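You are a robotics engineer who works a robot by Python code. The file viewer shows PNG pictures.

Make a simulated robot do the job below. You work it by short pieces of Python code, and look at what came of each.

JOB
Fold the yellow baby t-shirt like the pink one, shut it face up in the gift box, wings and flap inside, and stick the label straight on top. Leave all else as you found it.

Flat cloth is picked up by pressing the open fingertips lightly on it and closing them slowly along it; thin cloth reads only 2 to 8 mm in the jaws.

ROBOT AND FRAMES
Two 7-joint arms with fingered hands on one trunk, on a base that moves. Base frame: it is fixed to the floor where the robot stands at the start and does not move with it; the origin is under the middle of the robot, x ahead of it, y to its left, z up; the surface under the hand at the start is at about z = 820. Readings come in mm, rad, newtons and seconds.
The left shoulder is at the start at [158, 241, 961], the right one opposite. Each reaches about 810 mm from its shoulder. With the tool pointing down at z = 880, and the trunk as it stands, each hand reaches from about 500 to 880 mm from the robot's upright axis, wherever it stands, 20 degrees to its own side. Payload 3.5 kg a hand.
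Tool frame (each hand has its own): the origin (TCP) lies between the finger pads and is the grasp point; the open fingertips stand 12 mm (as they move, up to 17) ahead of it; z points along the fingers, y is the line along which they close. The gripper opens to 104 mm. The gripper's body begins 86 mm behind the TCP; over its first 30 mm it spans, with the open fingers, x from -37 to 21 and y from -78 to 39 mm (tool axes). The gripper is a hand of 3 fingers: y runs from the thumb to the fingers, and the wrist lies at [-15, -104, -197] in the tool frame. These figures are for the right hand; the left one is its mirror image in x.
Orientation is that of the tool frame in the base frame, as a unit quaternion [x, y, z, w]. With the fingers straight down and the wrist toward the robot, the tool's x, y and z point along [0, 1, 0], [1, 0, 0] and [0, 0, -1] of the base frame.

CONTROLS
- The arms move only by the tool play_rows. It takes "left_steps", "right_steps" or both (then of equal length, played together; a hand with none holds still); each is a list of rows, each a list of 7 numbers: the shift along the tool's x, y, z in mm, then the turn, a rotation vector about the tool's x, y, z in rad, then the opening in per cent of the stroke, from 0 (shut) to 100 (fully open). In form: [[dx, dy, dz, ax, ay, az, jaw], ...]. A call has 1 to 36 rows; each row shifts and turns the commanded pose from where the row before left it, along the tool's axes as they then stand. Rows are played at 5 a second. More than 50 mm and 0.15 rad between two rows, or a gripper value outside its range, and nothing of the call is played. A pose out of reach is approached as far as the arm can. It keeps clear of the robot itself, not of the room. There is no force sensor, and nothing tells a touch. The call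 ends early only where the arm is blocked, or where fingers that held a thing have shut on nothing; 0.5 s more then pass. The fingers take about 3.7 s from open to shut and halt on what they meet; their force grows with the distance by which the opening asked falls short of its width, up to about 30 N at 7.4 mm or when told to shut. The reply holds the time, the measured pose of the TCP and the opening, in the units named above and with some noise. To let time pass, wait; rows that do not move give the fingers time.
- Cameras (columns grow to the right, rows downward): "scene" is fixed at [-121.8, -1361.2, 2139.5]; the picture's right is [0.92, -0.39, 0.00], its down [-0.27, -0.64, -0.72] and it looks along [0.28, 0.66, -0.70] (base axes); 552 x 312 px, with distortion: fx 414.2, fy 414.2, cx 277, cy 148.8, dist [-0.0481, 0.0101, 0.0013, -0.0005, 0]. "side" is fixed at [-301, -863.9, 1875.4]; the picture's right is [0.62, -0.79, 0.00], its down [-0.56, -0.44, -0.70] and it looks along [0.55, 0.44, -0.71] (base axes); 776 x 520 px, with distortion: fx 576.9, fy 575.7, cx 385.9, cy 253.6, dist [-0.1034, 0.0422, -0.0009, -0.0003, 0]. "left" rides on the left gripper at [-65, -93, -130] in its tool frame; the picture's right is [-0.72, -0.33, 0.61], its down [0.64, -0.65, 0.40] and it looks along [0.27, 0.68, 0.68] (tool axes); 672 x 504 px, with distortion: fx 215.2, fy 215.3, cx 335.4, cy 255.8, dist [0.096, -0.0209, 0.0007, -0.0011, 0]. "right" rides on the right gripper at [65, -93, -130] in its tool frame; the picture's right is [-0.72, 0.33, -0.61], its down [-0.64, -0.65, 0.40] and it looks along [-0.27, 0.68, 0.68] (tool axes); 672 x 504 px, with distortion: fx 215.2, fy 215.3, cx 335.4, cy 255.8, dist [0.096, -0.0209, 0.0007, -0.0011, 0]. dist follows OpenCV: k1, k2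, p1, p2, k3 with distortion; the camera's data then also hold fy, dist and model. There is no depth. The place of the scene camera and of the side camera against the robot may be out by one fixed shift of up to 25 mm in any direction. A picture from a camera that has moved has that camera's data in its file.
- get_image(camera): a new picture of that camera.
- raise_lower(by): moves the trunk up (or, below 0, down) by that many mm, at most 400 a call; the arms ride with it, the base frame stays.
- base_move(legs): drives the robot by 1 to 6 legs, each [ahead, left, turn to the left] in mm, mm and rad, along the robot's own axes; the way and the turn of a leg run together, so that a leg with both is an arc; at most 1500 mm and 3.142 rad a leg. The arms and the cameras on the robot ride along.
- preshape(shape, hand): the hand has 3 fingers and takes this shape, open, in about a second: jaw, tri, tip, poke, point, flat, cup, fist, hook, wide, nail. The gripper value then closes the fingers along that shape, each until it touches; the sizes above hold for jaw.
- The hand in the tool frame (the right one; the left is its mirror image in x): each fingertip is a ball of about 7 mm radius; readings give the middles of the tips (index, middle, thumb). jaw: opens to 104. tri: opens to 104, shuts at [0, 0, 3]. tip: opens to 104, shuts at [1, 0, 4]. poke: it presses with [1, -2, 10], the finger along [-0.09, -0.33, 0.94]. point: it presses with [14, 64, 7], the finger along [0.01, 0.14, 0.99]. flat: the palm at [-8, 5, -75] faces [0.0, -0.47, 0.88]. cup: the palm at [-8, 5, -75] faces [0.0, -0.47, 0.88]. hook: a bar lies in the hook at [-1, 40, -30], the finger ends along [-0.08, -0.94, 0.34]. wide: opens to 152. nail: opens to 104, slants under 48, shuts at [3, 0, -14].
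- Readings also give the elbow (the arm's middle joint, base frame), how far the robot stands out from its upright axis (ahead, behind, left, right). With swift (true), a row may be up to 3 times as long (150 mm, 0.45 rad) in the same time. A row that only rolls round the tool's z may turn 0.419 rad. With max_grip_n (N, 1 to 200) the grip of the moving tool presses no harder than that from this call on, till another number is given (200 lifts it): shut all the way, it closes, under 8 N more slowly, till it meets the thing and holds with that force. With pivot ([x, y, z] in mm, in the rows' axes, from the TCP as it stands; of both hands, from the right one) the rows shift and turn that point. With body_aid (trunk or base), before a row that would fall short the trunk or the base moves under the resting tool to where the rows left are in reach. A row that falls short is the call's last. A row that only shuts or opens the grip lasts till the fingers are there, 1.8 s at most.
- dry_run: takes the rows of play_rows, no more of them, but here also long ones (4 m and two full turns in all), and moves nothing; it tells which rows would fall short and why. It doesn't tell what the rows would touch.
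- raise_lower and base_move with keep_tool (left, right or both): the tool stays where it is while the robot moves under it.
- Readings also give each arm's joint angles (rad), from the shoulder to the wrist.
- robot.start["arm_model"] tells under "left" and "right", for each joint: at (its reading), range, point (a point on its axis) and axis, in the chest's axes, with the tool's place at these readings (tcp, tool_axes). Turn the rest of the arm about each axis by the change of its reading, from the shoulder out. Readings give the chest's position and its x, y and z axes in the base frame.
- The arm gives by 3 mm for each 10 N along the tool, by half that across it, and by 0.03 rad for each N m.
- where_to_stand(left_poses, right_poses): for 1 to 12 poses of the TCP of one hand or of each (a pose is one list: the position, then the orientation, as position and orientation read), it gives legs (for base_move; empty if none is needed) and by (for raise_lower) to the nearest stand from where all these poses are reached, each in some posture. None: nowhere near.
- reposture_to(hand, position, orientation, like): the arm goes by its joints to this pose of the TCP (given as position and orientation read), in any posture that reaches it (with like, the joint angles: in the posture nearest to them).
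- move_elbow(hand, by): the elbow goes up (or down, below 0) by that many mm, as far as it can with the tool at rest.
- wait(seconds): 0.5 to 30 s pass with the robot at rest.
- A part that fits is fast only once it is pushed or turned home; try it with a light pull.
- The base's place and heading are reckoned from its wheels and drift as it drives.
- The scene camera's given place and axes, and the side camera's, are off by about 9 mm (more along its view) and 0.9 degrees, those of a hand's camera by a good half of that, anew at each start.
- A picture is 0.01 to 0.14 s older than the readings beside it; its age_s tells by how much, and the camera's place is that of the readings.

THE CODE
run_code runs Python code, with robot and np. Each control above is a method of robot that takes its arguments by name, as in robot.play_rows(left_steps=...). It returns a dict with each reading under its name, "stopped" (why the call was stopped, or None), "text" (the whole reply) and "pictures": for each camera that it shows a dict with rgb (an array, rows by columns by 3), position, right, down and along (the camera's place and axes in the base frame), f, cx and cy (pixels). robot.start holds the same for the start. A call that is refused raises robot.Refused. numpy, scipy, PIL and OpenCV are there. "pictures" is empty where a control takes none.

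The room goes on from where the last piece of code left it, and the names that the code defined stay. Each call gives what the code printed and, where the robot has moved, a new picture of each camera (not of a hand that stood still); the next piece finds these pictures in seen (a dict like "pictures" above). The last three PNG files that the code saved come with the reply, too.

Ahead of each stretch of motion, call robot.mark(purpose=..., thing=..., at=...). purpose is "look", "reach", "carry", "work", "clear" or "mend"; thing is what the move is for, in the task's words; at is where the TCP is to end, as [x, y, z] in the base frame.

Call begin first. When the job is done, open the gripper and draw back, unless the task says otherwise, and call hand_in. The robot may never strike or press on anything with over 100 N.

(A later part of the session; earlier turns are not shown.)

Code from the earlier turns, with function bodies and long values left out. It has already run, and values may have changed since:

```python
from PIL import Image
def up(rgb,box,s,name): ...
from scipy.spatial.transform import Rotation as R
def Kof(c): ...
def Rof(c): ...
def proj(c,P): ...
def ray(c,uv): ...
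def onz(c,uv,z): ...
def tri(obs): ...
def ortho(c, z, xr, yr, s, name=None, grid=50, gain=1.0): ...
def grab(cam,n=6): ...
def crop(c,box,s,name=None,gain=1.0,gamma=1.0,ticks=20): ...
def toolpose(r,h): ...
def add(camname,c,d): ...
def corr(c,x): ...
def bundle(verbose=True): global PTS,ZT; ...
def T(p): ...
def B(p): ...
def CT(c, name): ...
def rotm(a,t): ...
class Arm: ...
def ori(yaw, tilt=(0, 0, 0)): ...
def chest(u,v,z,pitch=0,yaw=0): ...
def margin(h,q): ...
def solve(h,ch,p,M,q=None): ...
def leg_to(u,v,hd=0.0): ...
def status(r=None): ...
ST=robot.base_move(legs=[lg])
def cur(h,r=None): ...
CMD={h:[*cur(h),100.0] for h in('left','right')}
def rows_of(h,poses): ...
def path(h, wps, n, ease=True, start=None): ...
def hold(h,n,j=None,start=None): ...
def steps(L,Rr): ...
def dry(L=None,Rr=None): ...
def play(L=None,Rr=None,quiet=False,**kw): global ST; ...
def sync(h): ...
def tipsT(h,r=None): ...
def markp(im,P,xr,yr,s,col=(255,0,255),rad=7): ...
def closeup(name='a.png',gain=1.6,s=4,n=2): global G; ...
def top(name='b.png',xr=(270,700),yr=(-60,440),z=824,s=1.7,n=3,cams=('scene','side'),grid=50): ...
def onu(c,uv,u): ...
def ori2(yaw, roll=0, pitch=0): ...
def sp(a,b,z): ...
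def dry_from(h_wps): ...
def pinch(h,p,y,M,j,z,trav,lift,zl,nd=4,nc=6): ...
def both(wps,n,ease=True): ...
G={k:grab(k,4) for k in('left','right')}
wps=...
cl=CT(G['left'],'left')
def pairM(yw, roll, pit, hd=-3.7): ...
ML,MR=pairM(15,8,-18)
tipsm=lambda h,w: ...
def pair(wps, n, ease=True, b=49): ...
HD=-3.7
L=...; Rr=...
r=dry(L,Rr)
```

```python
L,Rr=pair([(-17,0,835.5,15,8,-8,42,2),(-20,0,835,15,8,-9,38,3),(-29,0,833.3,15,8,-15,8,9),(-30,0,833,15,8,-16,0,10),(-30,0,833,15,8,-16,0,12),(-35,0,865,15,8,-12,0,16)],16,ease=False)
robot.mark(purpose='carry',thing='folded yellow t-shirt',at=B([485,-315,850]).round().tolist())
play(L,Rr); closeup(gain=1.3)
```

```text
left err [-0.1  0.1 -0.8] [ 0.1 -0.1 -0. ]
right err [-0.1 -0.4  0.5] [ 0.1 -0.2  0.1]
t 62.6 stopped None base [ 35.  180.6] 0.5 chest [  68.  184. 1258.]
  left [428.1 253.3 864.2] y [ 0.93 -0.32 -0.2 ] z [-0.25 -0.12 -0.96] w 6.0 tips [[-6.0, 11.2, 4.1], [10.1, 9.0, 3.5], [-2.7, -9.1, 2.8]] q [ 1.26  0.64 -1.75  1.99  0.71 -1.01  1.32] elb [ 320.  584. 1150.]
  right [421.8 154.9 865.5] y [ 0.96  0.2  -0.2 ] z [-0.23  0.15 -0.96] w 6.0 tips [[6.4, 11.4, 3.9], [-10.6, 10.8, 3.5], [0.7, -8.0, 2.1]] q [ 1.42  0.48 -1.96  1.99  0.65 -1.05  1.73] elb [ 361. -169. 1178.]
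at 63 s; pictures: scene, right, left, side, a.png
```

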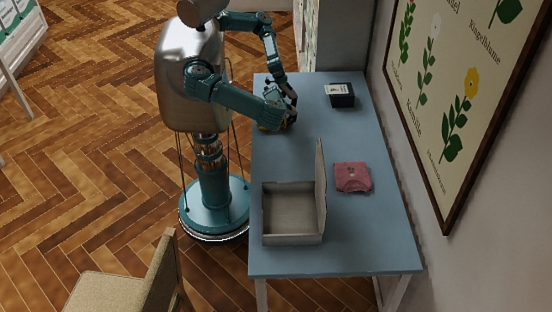

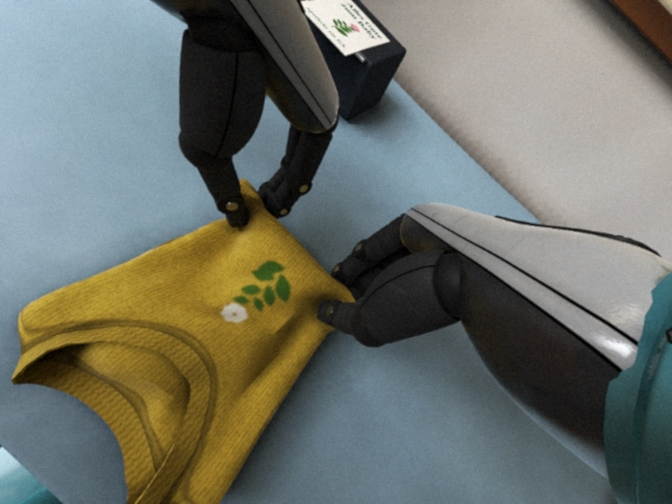

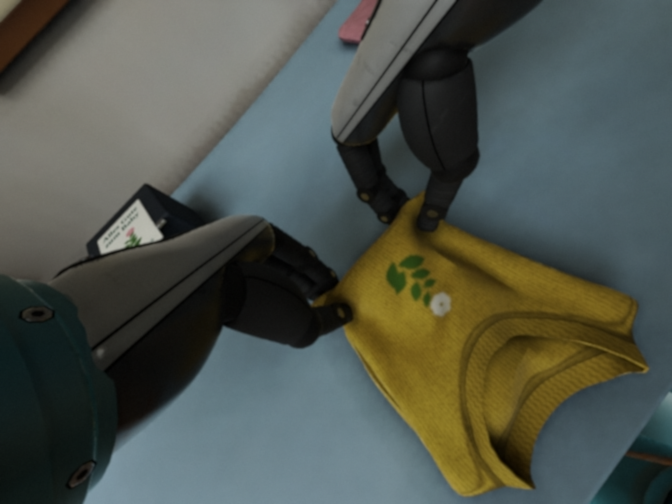

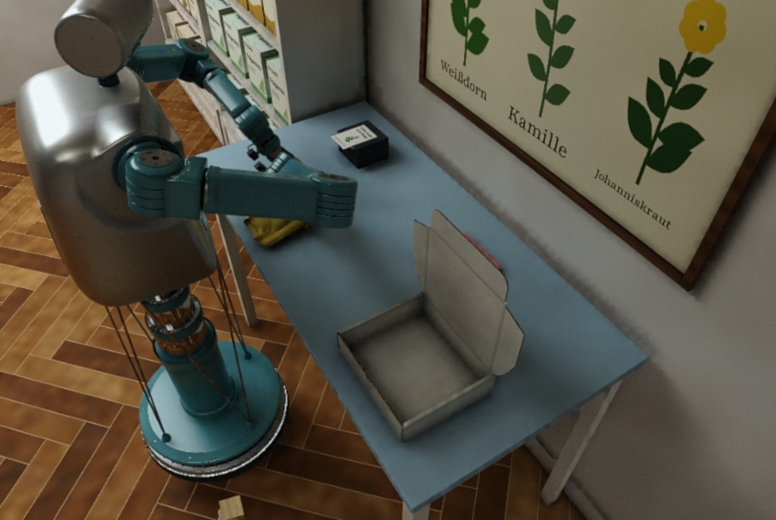

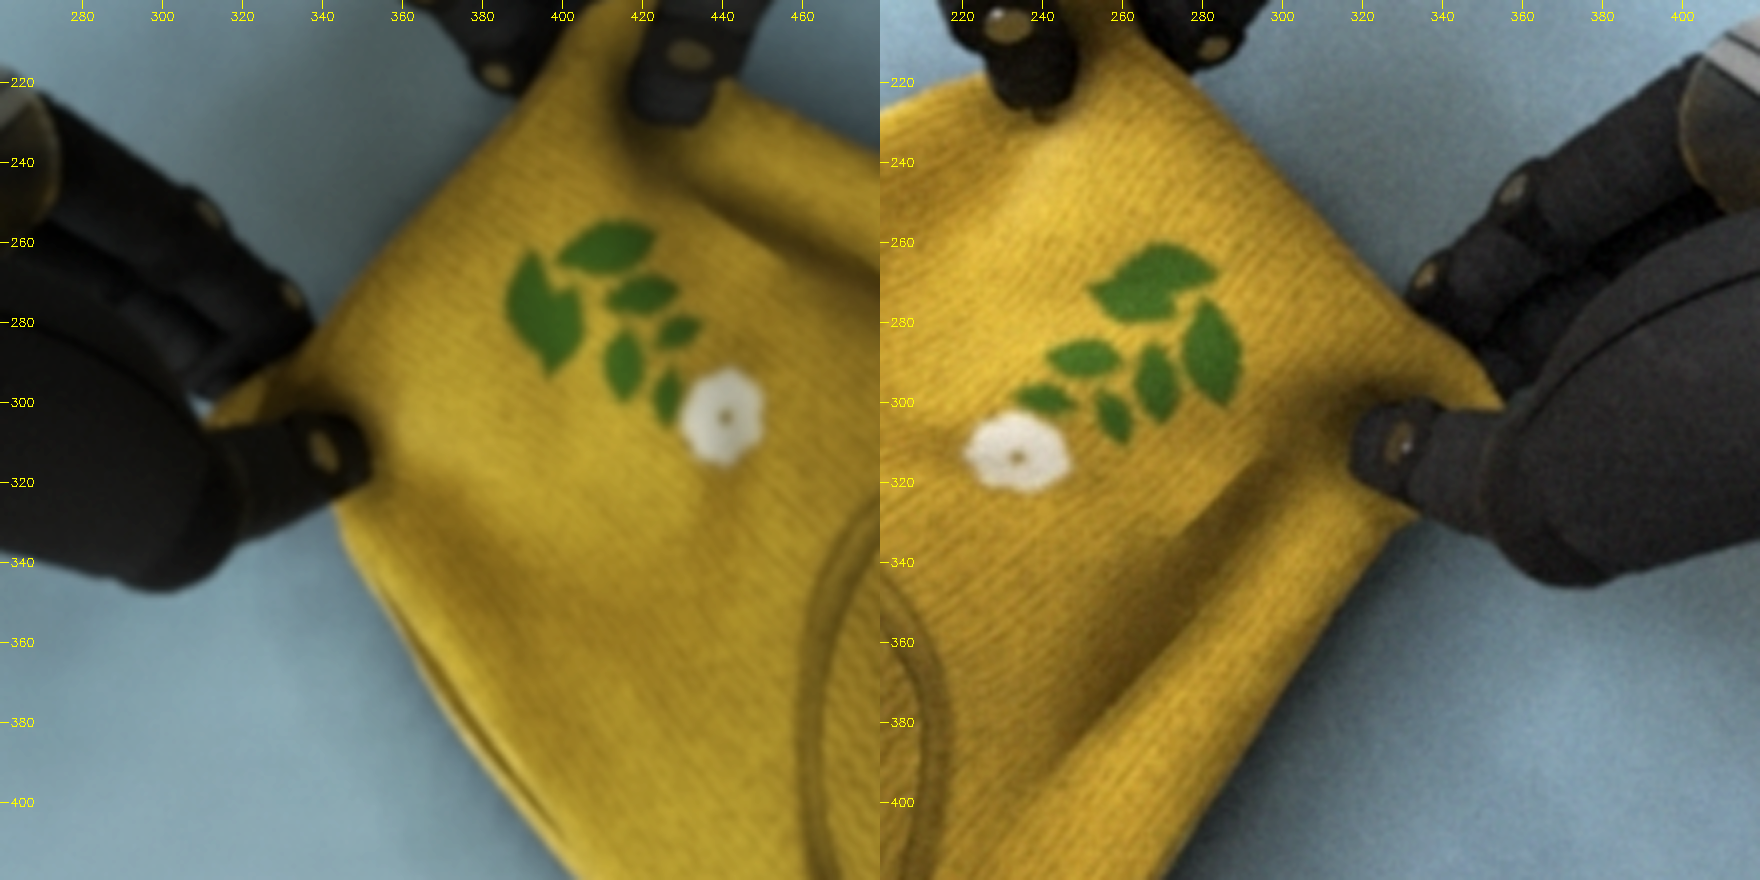

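```python
print('sep',np.linalg.norm(CMD['left'][0]-CMD['right'][0]))
def pair2(wps,n,ease=True,b=49.3):
    # wps: (u,v,z,heading,yw,roll,pit,jaw,t)
    out=[]
    for i,h in enumerate(('left','right')):
        w=[]
        for u,v,z,hd,yw,ro,pit,j,t in wps:
            e=np.array([-np.sin(np.radians(hd)),np.cos(np.radians(hd)),0])
            w.append((np.array([u,v,z])+e*(b if i==0 else -b),pairM(yw,ro,pit,hd)[i],j,t))
        out.append(path(h,w,n,ease))
    return out
L,Rr=pair2([(420,203,930,-3.7,15,8,-10,0,1),(420,198,1010,-2,15,8,-8,0,2),(432,150,1065,6,15,8,-8,0,3),(445,85,1072,15,15,8,-8,0,4)],18)
r=dry(L,Rr)
if 'every row is in reach' in r['text']:
    play(L,Rr)
    a=crop(grab('scene',3),(240,70,340,170),8,gain=1.6);b=crop(grab('side',3),(260,100,420,260),5,gain=1.6)
    Image.fromarray(np.hstack([a,b])).save('a.png')
```

```text
sep 98.01122035767132
left_steps 18 max step 23.1 0.039
right_steps 18 max step 23.4 0.039
every row is in reach
left fingertips at the last pose, as now bent (base frame): [[458.0, -41.0, 1066.0], [461.0, -25.0, 1064.0], [442.0, -30.0, 1070.0]]
right fingertips at the last pose, as now bent (base frame): [[450.0, -121.0, 1068.0], [452.0, -137.0, 1065.0], [432.0, -129.0, 1071.0]]
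left err [-0.  -0.6 -0.9] [ 0.2 -0.1  0. ]
right err [0.  0.3 0.3] [ 0.3 -0.1  0.1]
t 67.2 stopped None base [ 35.1 180.6] 0.5 chest [  69.  184. 1257.]
  left [ 432.2  132.1 1071.1] y [ 0.99 -0.   -0.13] z [-0.13 -0.17 -0.98] w 6.0 tips [[-6.0, 11.2, 4.1], [10.1, 9.0, 3.5], [-2.7, -9.1, 2.8]] q [ 1.67  0.19 -1.51  2.    1.07 -1.59  1.84] elb [ 387.  458. 1259.]
  right [ 457.8   37.7 1072.3] y [ 0.86  0.5  -0.13] z [-0.2   0.09 -0.98] w 6.0 tips [[6.4, 11.4, 3.9], [-10.6, 10.8, 3.5], [1.6, -8.0, 2.0]] q [ 1.86  0.99 -1.73  2.16  1.45 -1.02  0.78] elb [ 280. -291. 1288.]
at 68 s; pictures: scene, right, left, side, a.png
```

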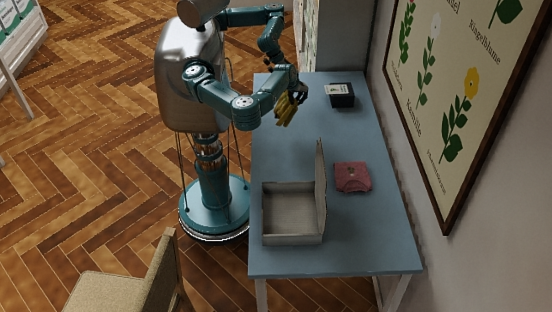

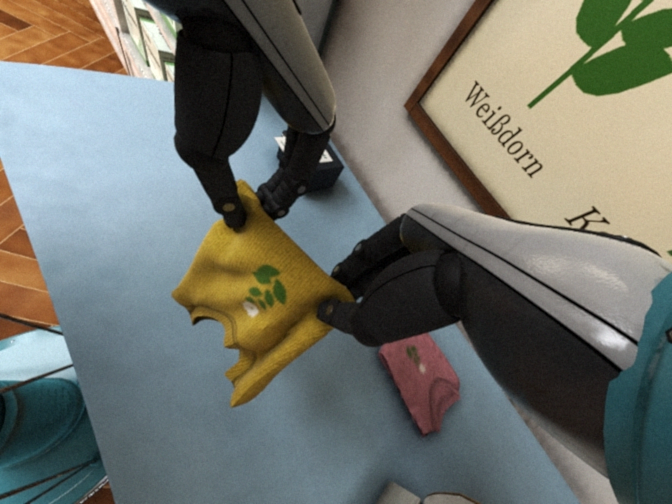

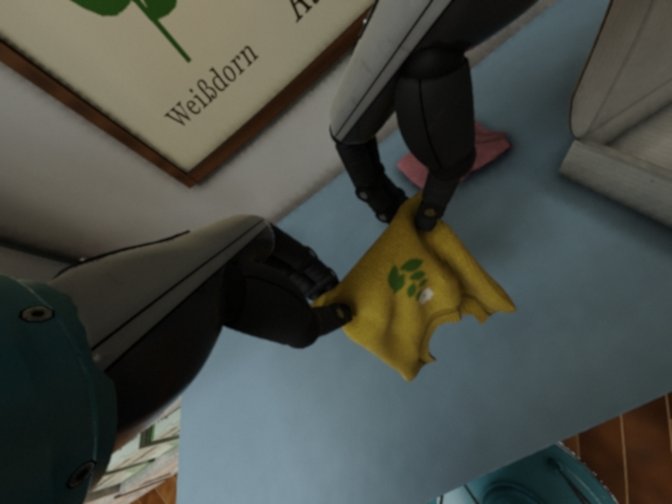

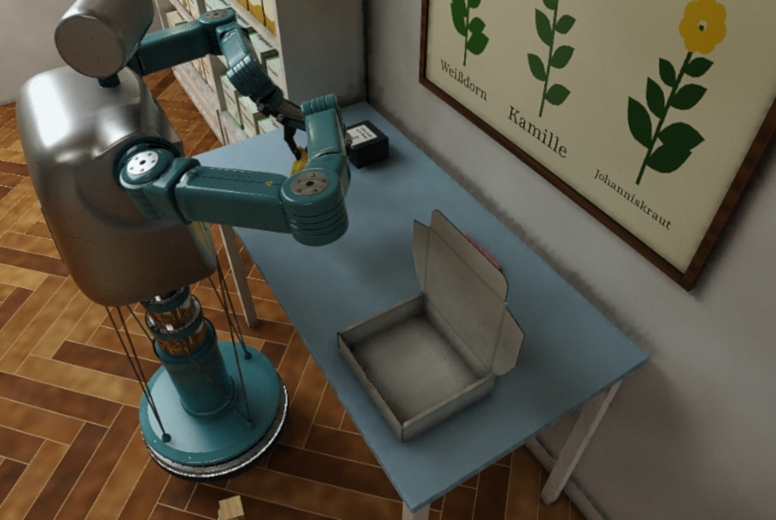

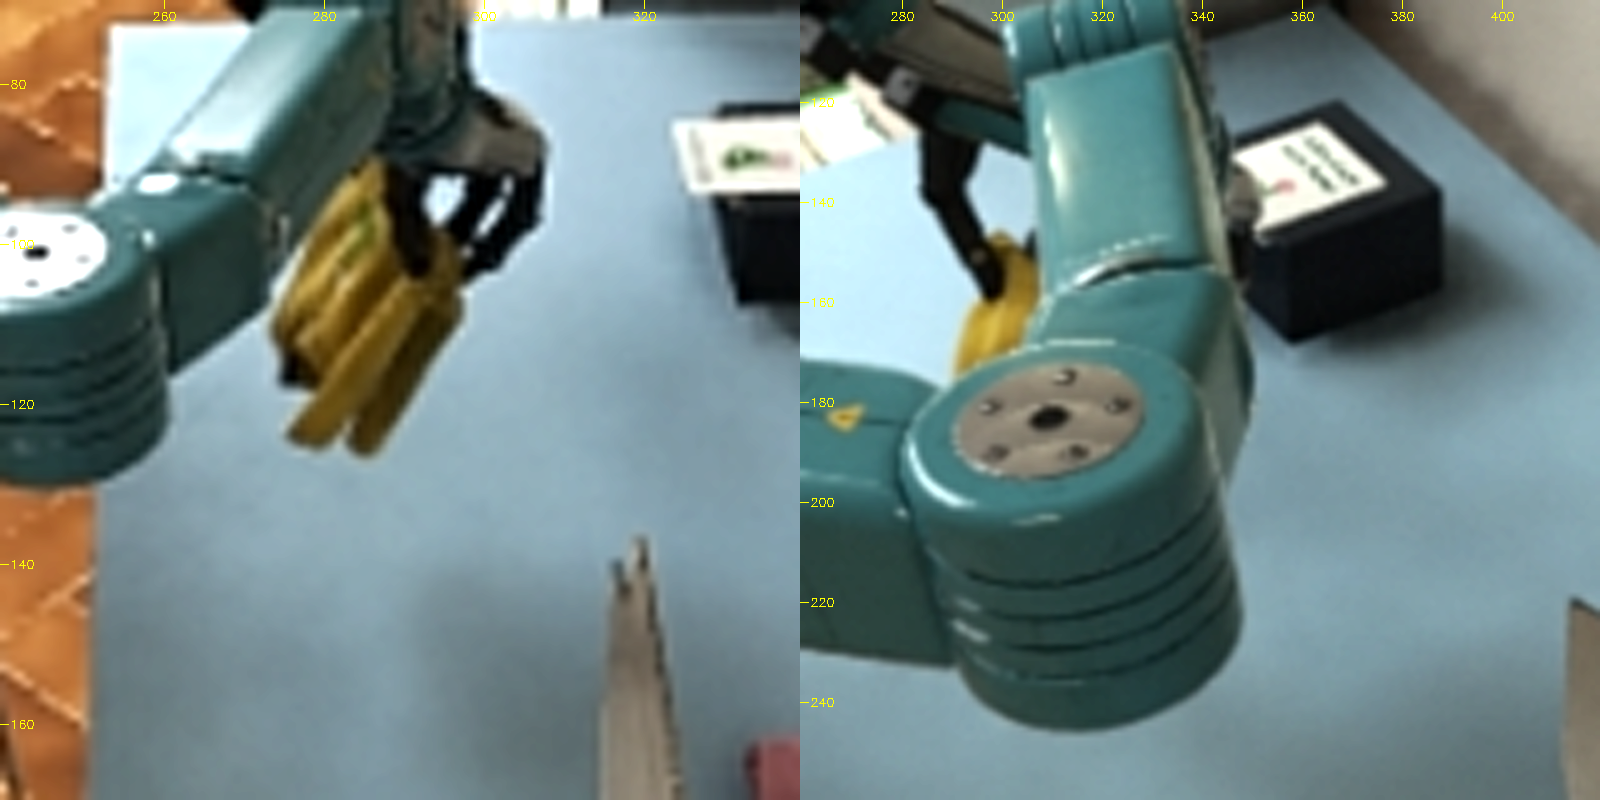

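```python
def drive(u,v,hd,**kw):
    global ST
    x0,y0,h0=ST['robot x, y, heading']
    ST=robot.base_move(legs=[leg_to(u,v,hd)],**kw)
    x1,y1,h1=ST['robot x, y, heading']
    Rz=R.from_euler('z',h1-h0).as_matrix()
    for h in('left','right'):
        if kw.get('keep_tool') in (h,'both'): continue
        CMD[h][0]=Rz@(CMD[h][0]-T([x0,y0,0]))+T([x1,y1,0]); CMD[h][1]=Rz@CMD[h][1]
        print(h,'cmd-meas',(CMD[h][0]-cur(h)[0]).round(1))
    if ST['stopped']: print(ST['text'])
    status()
drive(20,-160,-15)
G={k:grab(k,4) for k in('left','right','scene','side')}
a=ortho(CT(G['left'],'left'),886,(280,580),(-540,-190),2.5,grid=50,gain=1.6);b=ortho(CT(G['right'],'right'),886,(280,580),(-540,-190),2.5,grid=50,gain=1.4)
Image.fromarray(np.hstack([a,b])).save('a.png')
```

```text
left cmd-meas [4.3 3.8 1. ]
right cmd-meas [4.2 3.1 0.1]
t 70.5 stopped None base [  24.5 -153.9] -15.0 chest [  54. -162. 1257.]
  left [ 390.2 -309.9 1071. ] y [ 0.95 -0.27 -0.13] z [-0.17 -0.13 -0.98] w 6.0 tips [[-6.0, 11.2, 4.1], [10.1, 9.0, 3.5], [-2.7, -9.1, 2.8]] q [ 1.67  0.19 -1.51  2.    1.06 -1.59  1.84] elb [ 434.   17. 1259.]
  right [ 389.5 -407.8 1071.9] y [ 0.96  0.25 -0.13] z [-0.17  0.14 -0.98] w 6.0 tips [[6.4, 11.4, 3.9], [-10.6, 10.8, 3.5], [0.7, -7.9, 2.2]] q [ 1.86  0.99 -1.73  2.16  1.45 -1.02  0.78] elb [ 131. -676. 1288.]
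at 71 s; pictures: scene, right, left, side, a.png
```

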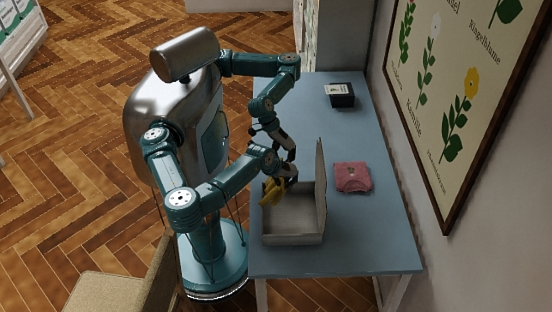

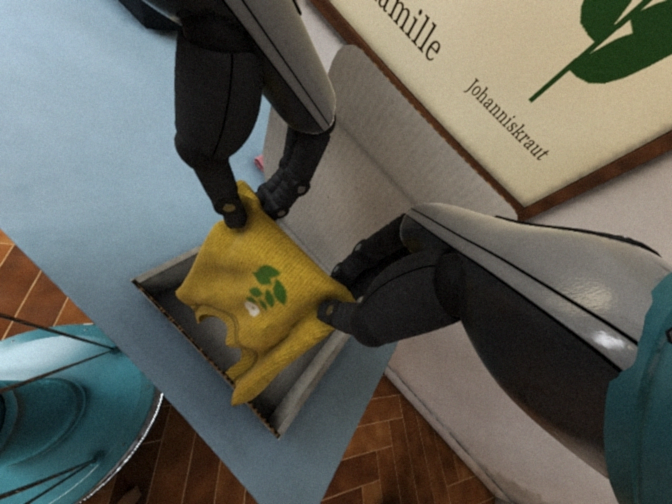

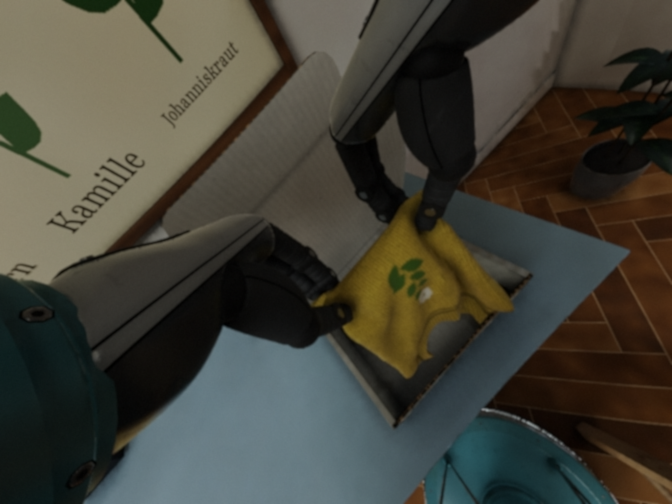

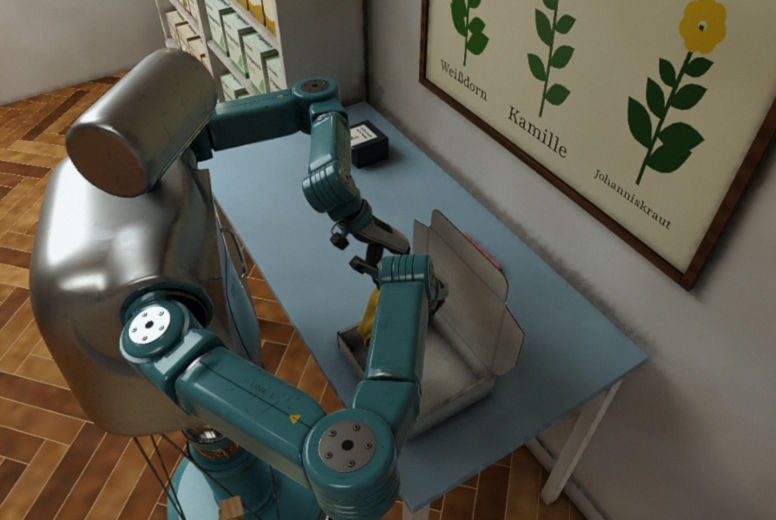

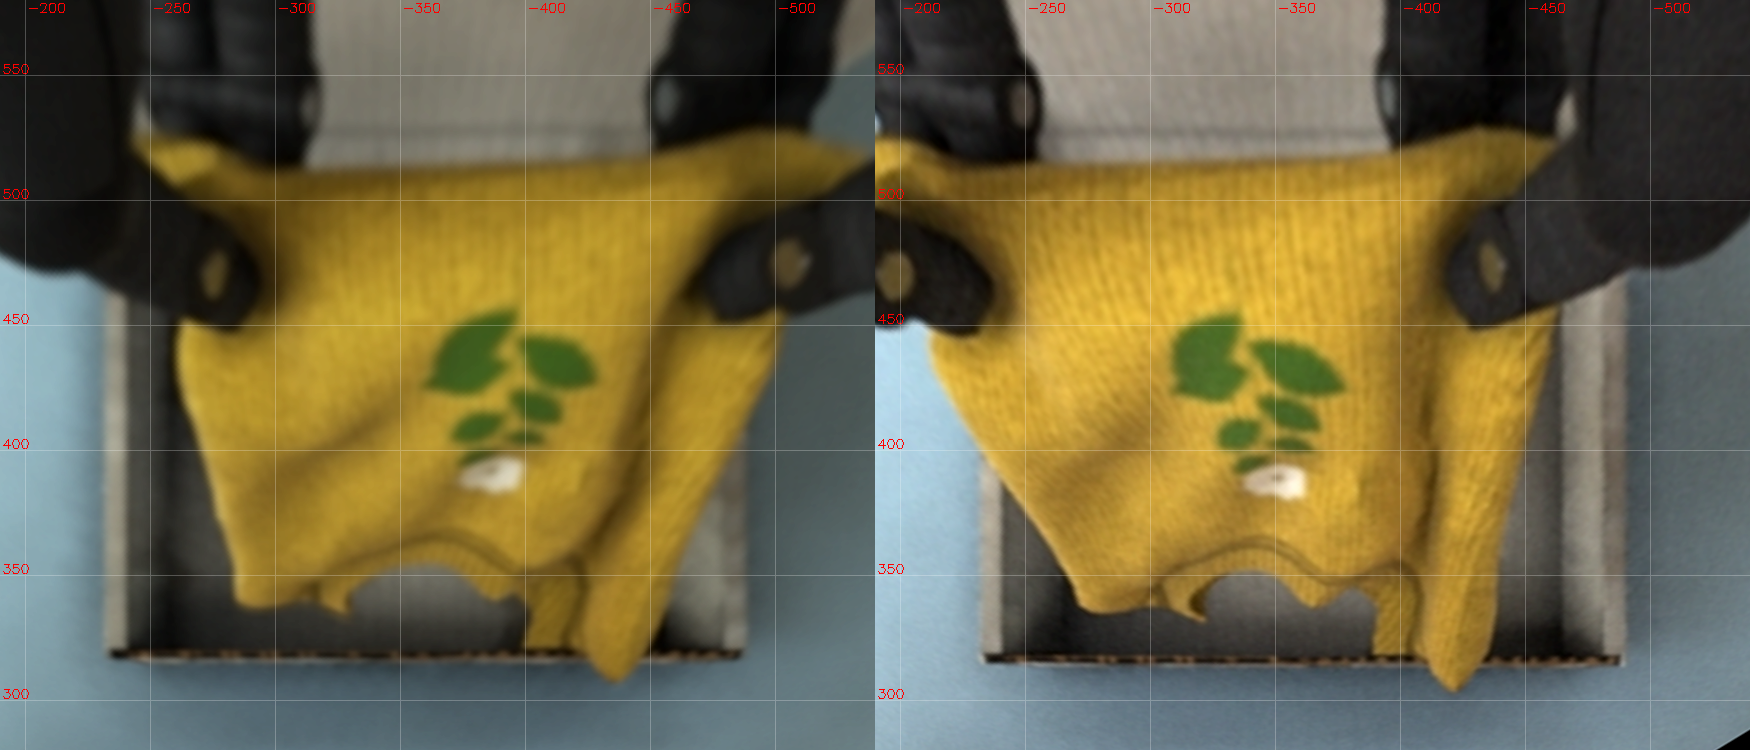

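```python
sync('left');sync('right'); CMD['left'][0]+=[0,0.6,0.9]; CMD['right'][0]+=[0,-0.3,-0.3]
L,Rr=pair2([(420,-360,1055,0,15,8,-6,0,1),(424,-360.5,985,0,15,8,-4,0,2),(434,-360.5,945,0,15,8,-2,0,2.7)],11)
r=dry(L,Rr)
if 'every row is in reach' in r['text']:
    play(L,Rr)
    top('a.png',xr=(280,580),yr=(-540,-190),s=2.5,z=835,cams=('left','right'))
    a=crop(grab('scene',3),(250,160,340,250),9,'b.png',gain=1.6)
```

```text
left_steps 11 max step 25.0 0.013
right_steps 11 max step 25.1 0.013
every row is in reach
left fingertips at the last pose, as now bent (base frame): [[299.0, -457.0, 941.0], [307.0, -443.0, 938.0], [286.0, -443.0, 943.0]]
right fingertips at the last pose, as now bent (base frame): [[271.0, -531.0, 942.0], [269.0, -548.0, 939.0], [252.0, -535.0, 944.0]]
left err [-0.2 -0.8 -1.4] [ 0.1  0.2 -0.1]
right err [-0.7  1.   0.6] [0.1 0.2 0.3]
t 73.9 stopped None base [  24.3 -154.3] -15.0 chest [  54. -162. 1258.]
  left [ 433.8 -312.   943.6] y [ 0.96 -0.26 -0.04] z [-0.07 -0.13 -0.99] w 5.8 tips [[-6.1, 10.9, 4.6], [10.7, 9.3, 4.4], [-2.7, -9.1, 2.8]] q [ 1.46  0.2  -1.75  1.85  0.68 -1.4   1.85] elb [ 427.   21. 1190.]
  right [ 433.3 -408.8  945.6] y [ 0.96  0.26 -0.04] z [-0.07  0.14 -0.99] w 6.0 tips [[6.4, 11.4, 3.9], [-10.6, 10.8, 3.5], [0.7, -7.9, 2.2]] q [ 1.56  0.88 -1.84  1.98  1.02 -0.72  0.86] elb [ 159. -663. 1227.]
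at 74 s; pictures: scene, right, left, side, a.png, b.png
```

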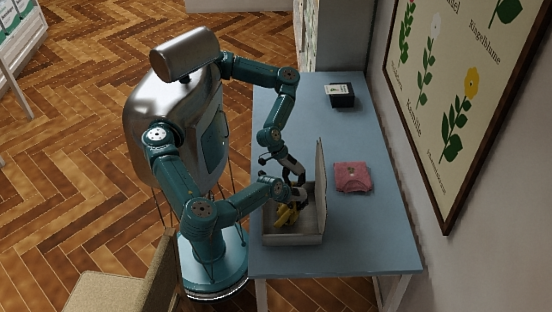

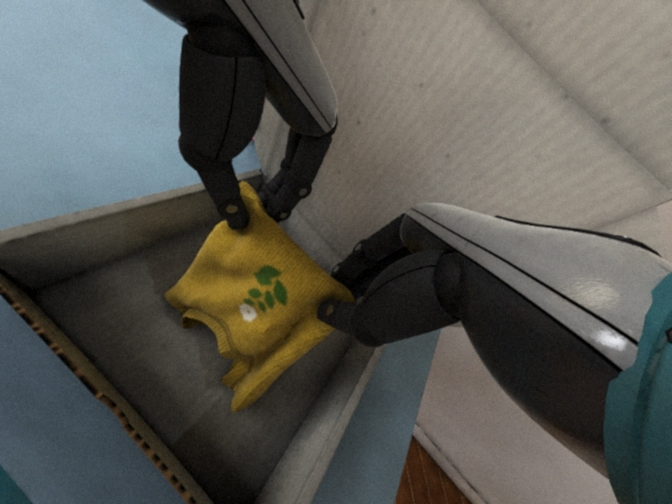

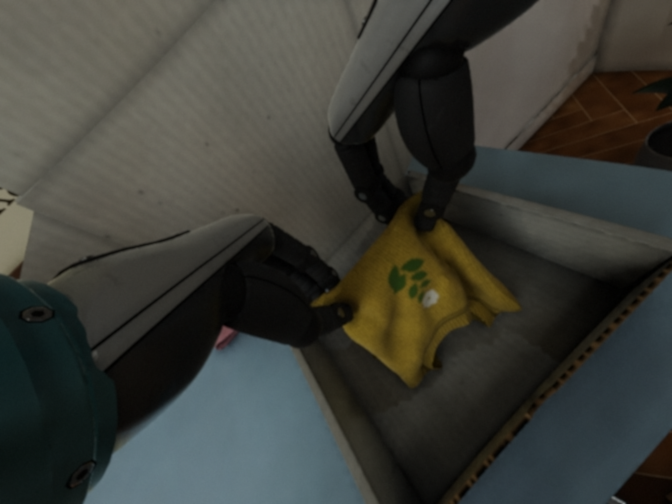

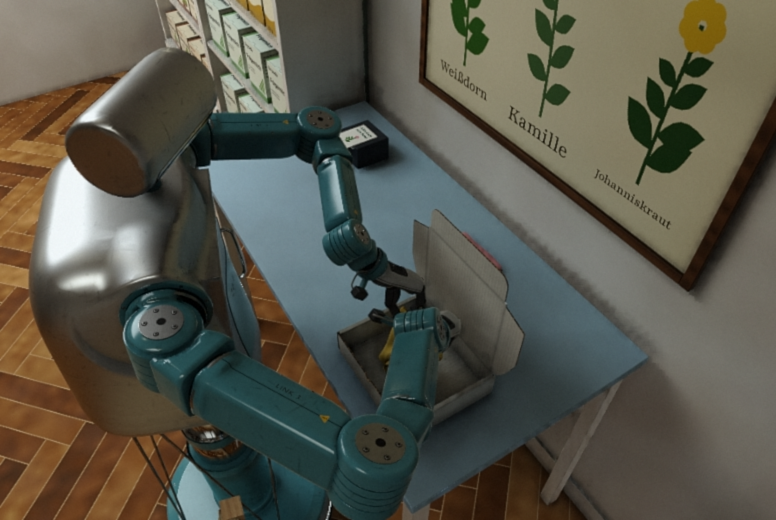

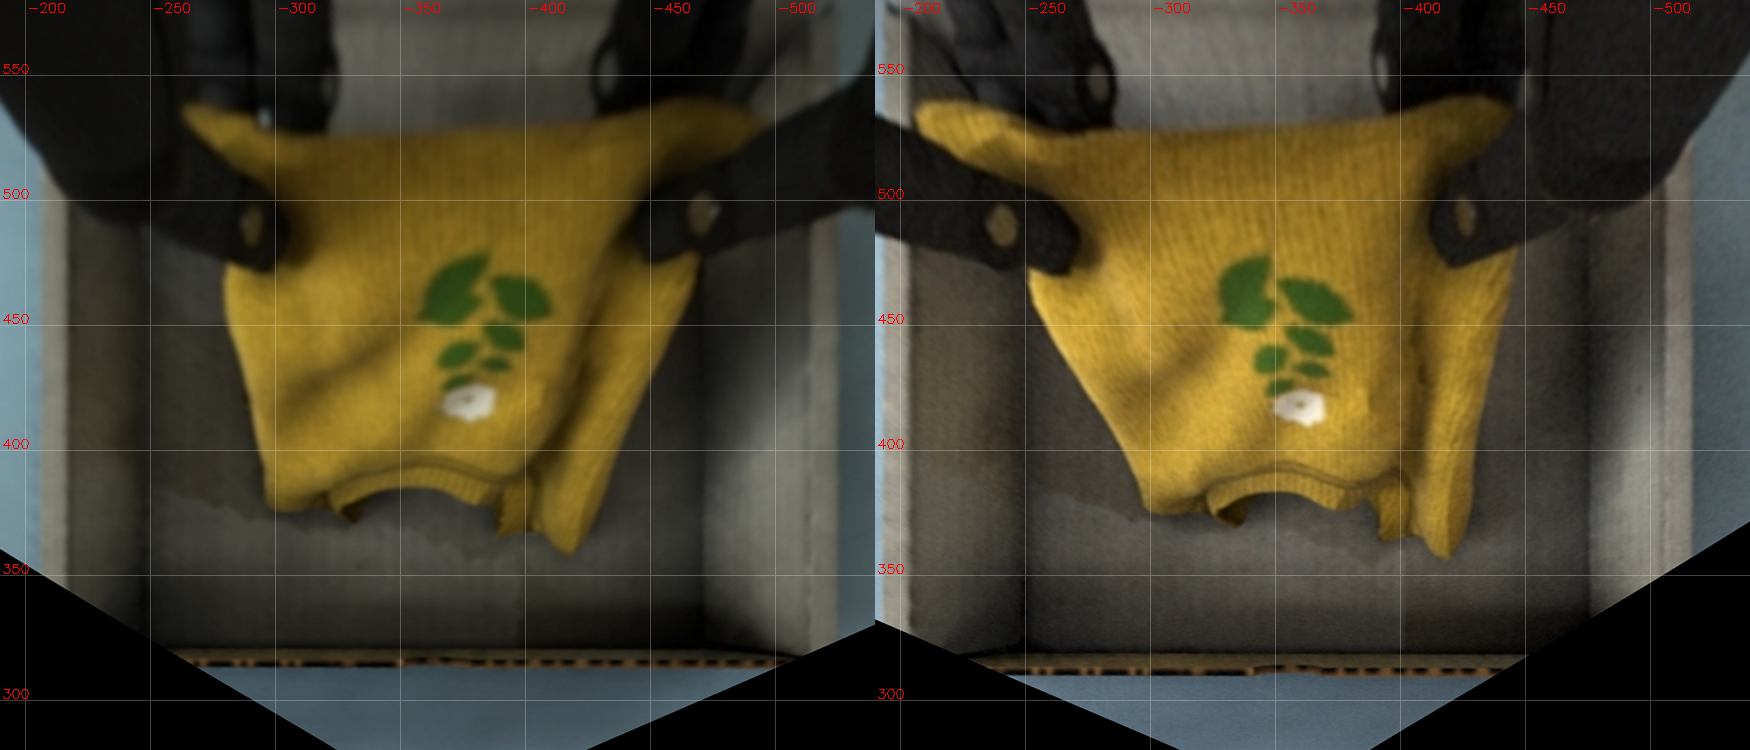

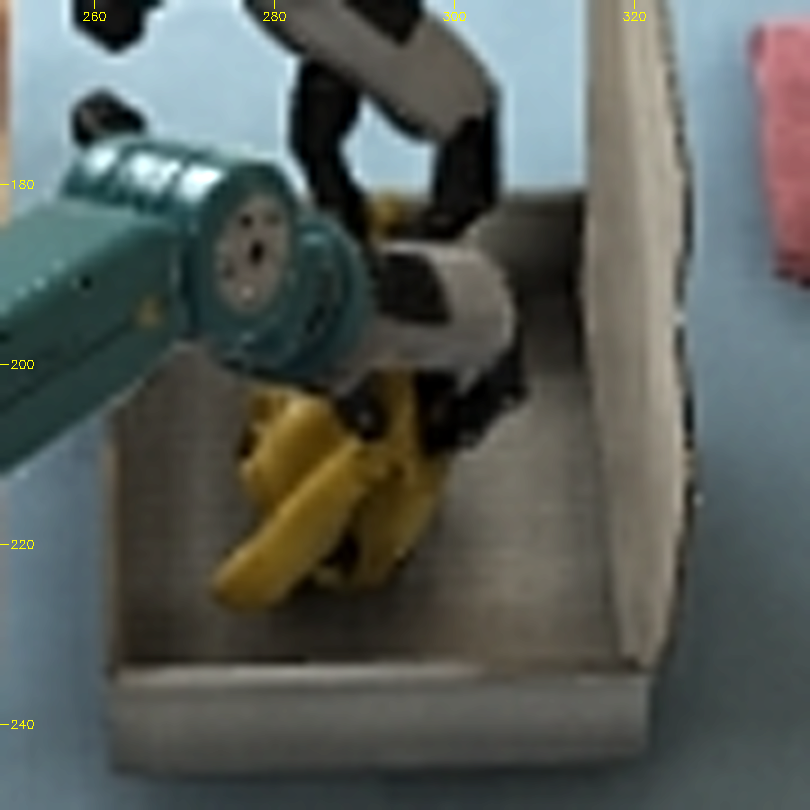

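```python
L,Rr=pair2([(462,-360.5,932,0,15,8,1,0,1),(481,-360.5,895,0,15,8,8,0,2),(484,-360.5,866,0,15,8,10,0,2.7),(483,-360.5,848,0,15,8,10,0,3.3)],11)
r=dry(L,Rr)
if 'every row is in reach' in r['text']:
    play(L,Rr)
    top('a.png',xr=(280,580),yr=(-540,-190),s=2.5,z=840,cams=('left','right'))
    a=crop(grab('scene',3),(250,160,340,250),9,gain=1.6);b=crop(grab('side',3),(330,280,510,460),4.5,gain=1.6); Image.fromarray(np.hstack([a,b])).save('b.png')
```

```text
left_steps 11 max step 17.2 0.046
right_steps 11 max step 17.2 0.046
every row is in reach
left fingertips at the last pose, as now bent (base frame): [[345.0, -476.0, 846.0], [354.0, -460.0, 844.0], [332.0, -461.0, 844.0]]
right fingertips at the last pose, as now bent (base frame): [[317.0, -549.0, 847.0], [316.0, -566.0, 845.0], [298.0, -552.0, 845.0]]
left err [-0.3 -1.4  0.9] [-0.2  0.  -0.1]
right err [-0.   0.5  0.9] [-0.1 -0.1  0.2]
t 76.7 stopped None base [  24.4 -154.2] -15.0 chest [  54. -162. 1257.]
  left [ 482.7 -312.6  848.9] y [ 0.95 -0.26  0.17] z [ 0.14 -0.14 -0.98] w 5.3 tips [[-6.1, 10.3, 4.7], [10.7, 9.3, 4.4], [-2.7, -9.1, 2.8]] q [ 1.3   0.14 -1.94  1.59  0.3  -1.25  1.94] elb [ 408.    7. 1138.]
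  right [ 483.  -409.3  848.9] y [0.95 0.26 0.17] z [ 0.14  0.13 -0.98] w 6.0 tips [[6.8, 11.1, 3.3], [-10.6, 10.8, 3.5], [2.1, -6.9, 2.1]] q [ 1.18  0.77 -1.71  1.7   0.47 -0.49  1.03] elb [ 164. -636. 1143.]
at 77 s; pictures: scene, right, left, side, a.png, b.png
```

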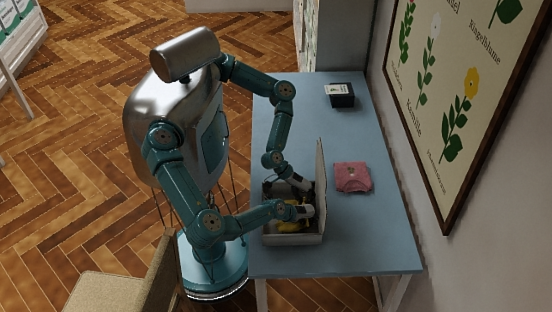

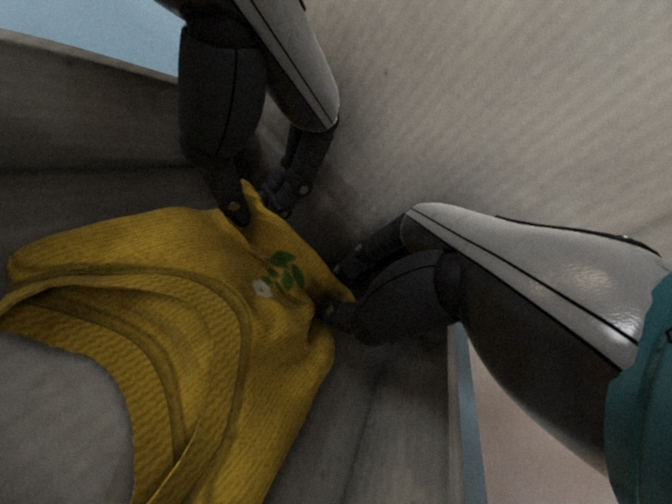

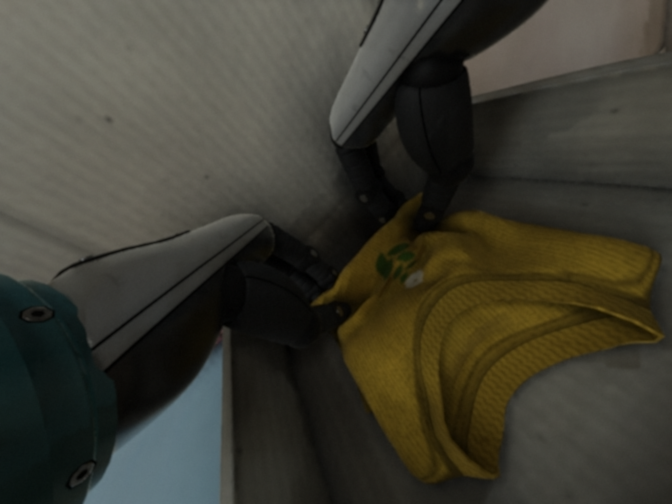

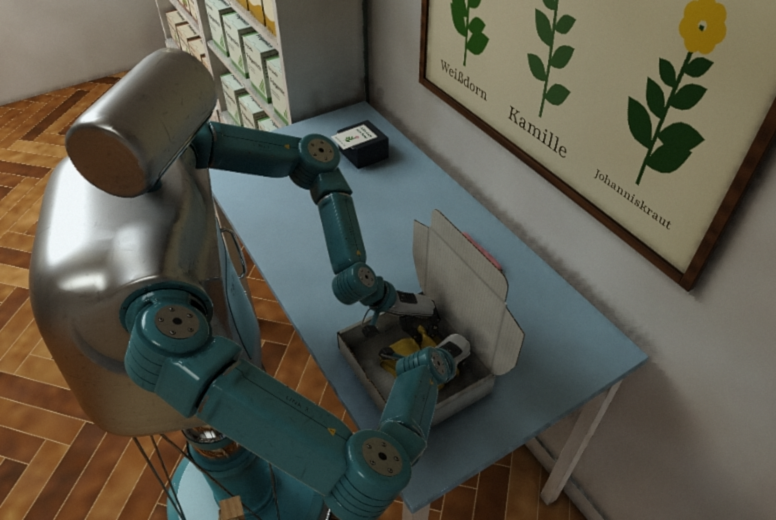

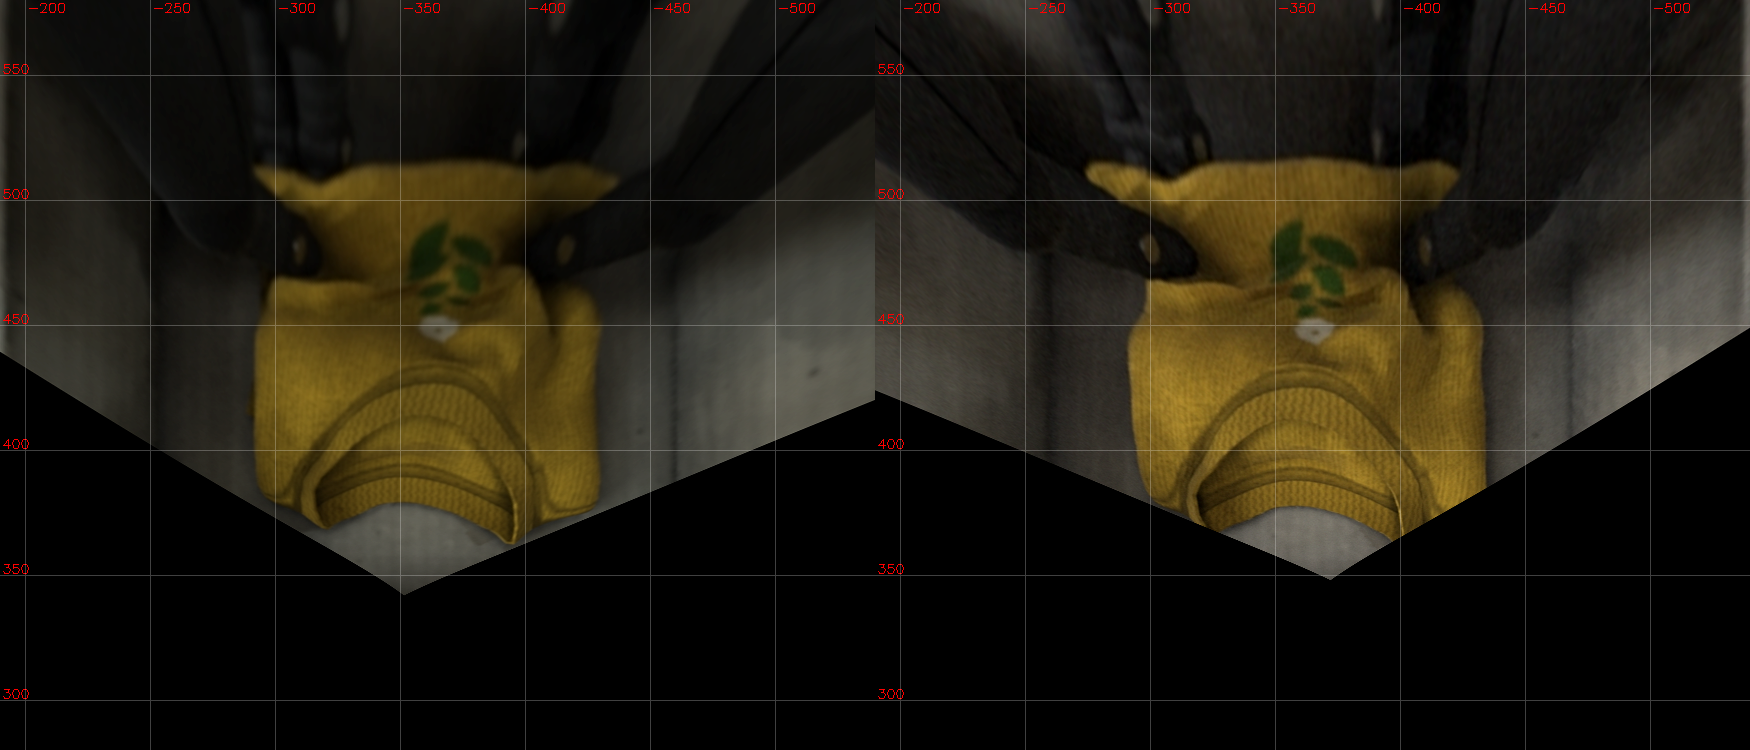

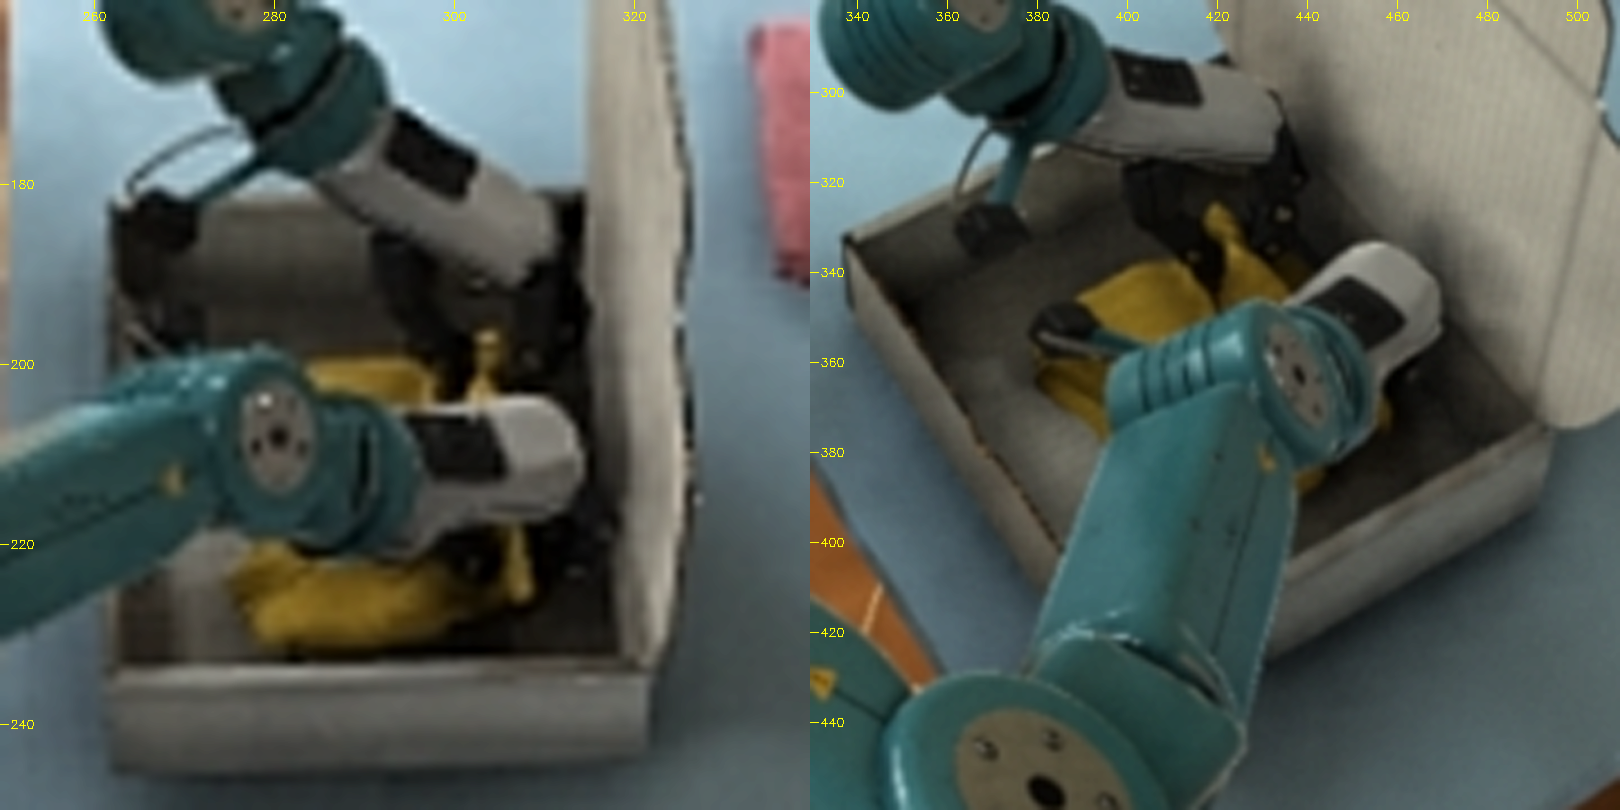

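```python
L,Rr=pair2([(448,-360.5,850,0,15,8,-10,0,1),(474,-360.5,850,0,15,8,0,0,1.8)],11,ease=False)
play(L,Rr)
top('a.png',xr=(280,580),yr=(-540,-190),s=2.5,z=840,cams=('left','right'))
a=crop(grab('scene',3),(250,160,340,250),9,gain=1.6);b=crop(grab('side',3),(330,280,510,460),4.5,gain=1.6); Image.fromarray(np.hstack([a,b])).save('b.png')
```

```text
left err [-0.3 -1.2 -0.4] [-0.2 -0.1 -0.2]
right err [-1.   0.5  1.2] [-0.1 -0.  -0. ]
t 80.0 stopped None base [  24.4 -154.2] -15.0 chest [  54. -162. 1258.]
  left [ 473.7 -312.4  849.6] y [ 0.97 -0.26  0.  ] z [-0.04 -0.14 -0.99] w 1.4 tips [[-6.7, 9.9, 5.1], [11.0, 7.7, 3.3], [-2.3, -7.6, 2.9]] q [ 1.32  0.17 -1.88  1.57  0.5  -1.16  1.84] elb [ 413.   15. 1146.]
  right [ 473.  -409.3  851.2] y [ 0.97  0.26 -0.  ] z [-0.04  0.13 -0.99] w 6.0 tips [[6.8, 11.1, 3.3], [-10.6, 10.8, 3.5], [1.2, -7.8, 2.3]] q [ 1.38  0.71 -1.9   1.66  0.84 -0.51  0.9 ] elb [ 192. -630. 1179.]
at 87 s; pictures: scene, right, left, side, a.png, b.png
```

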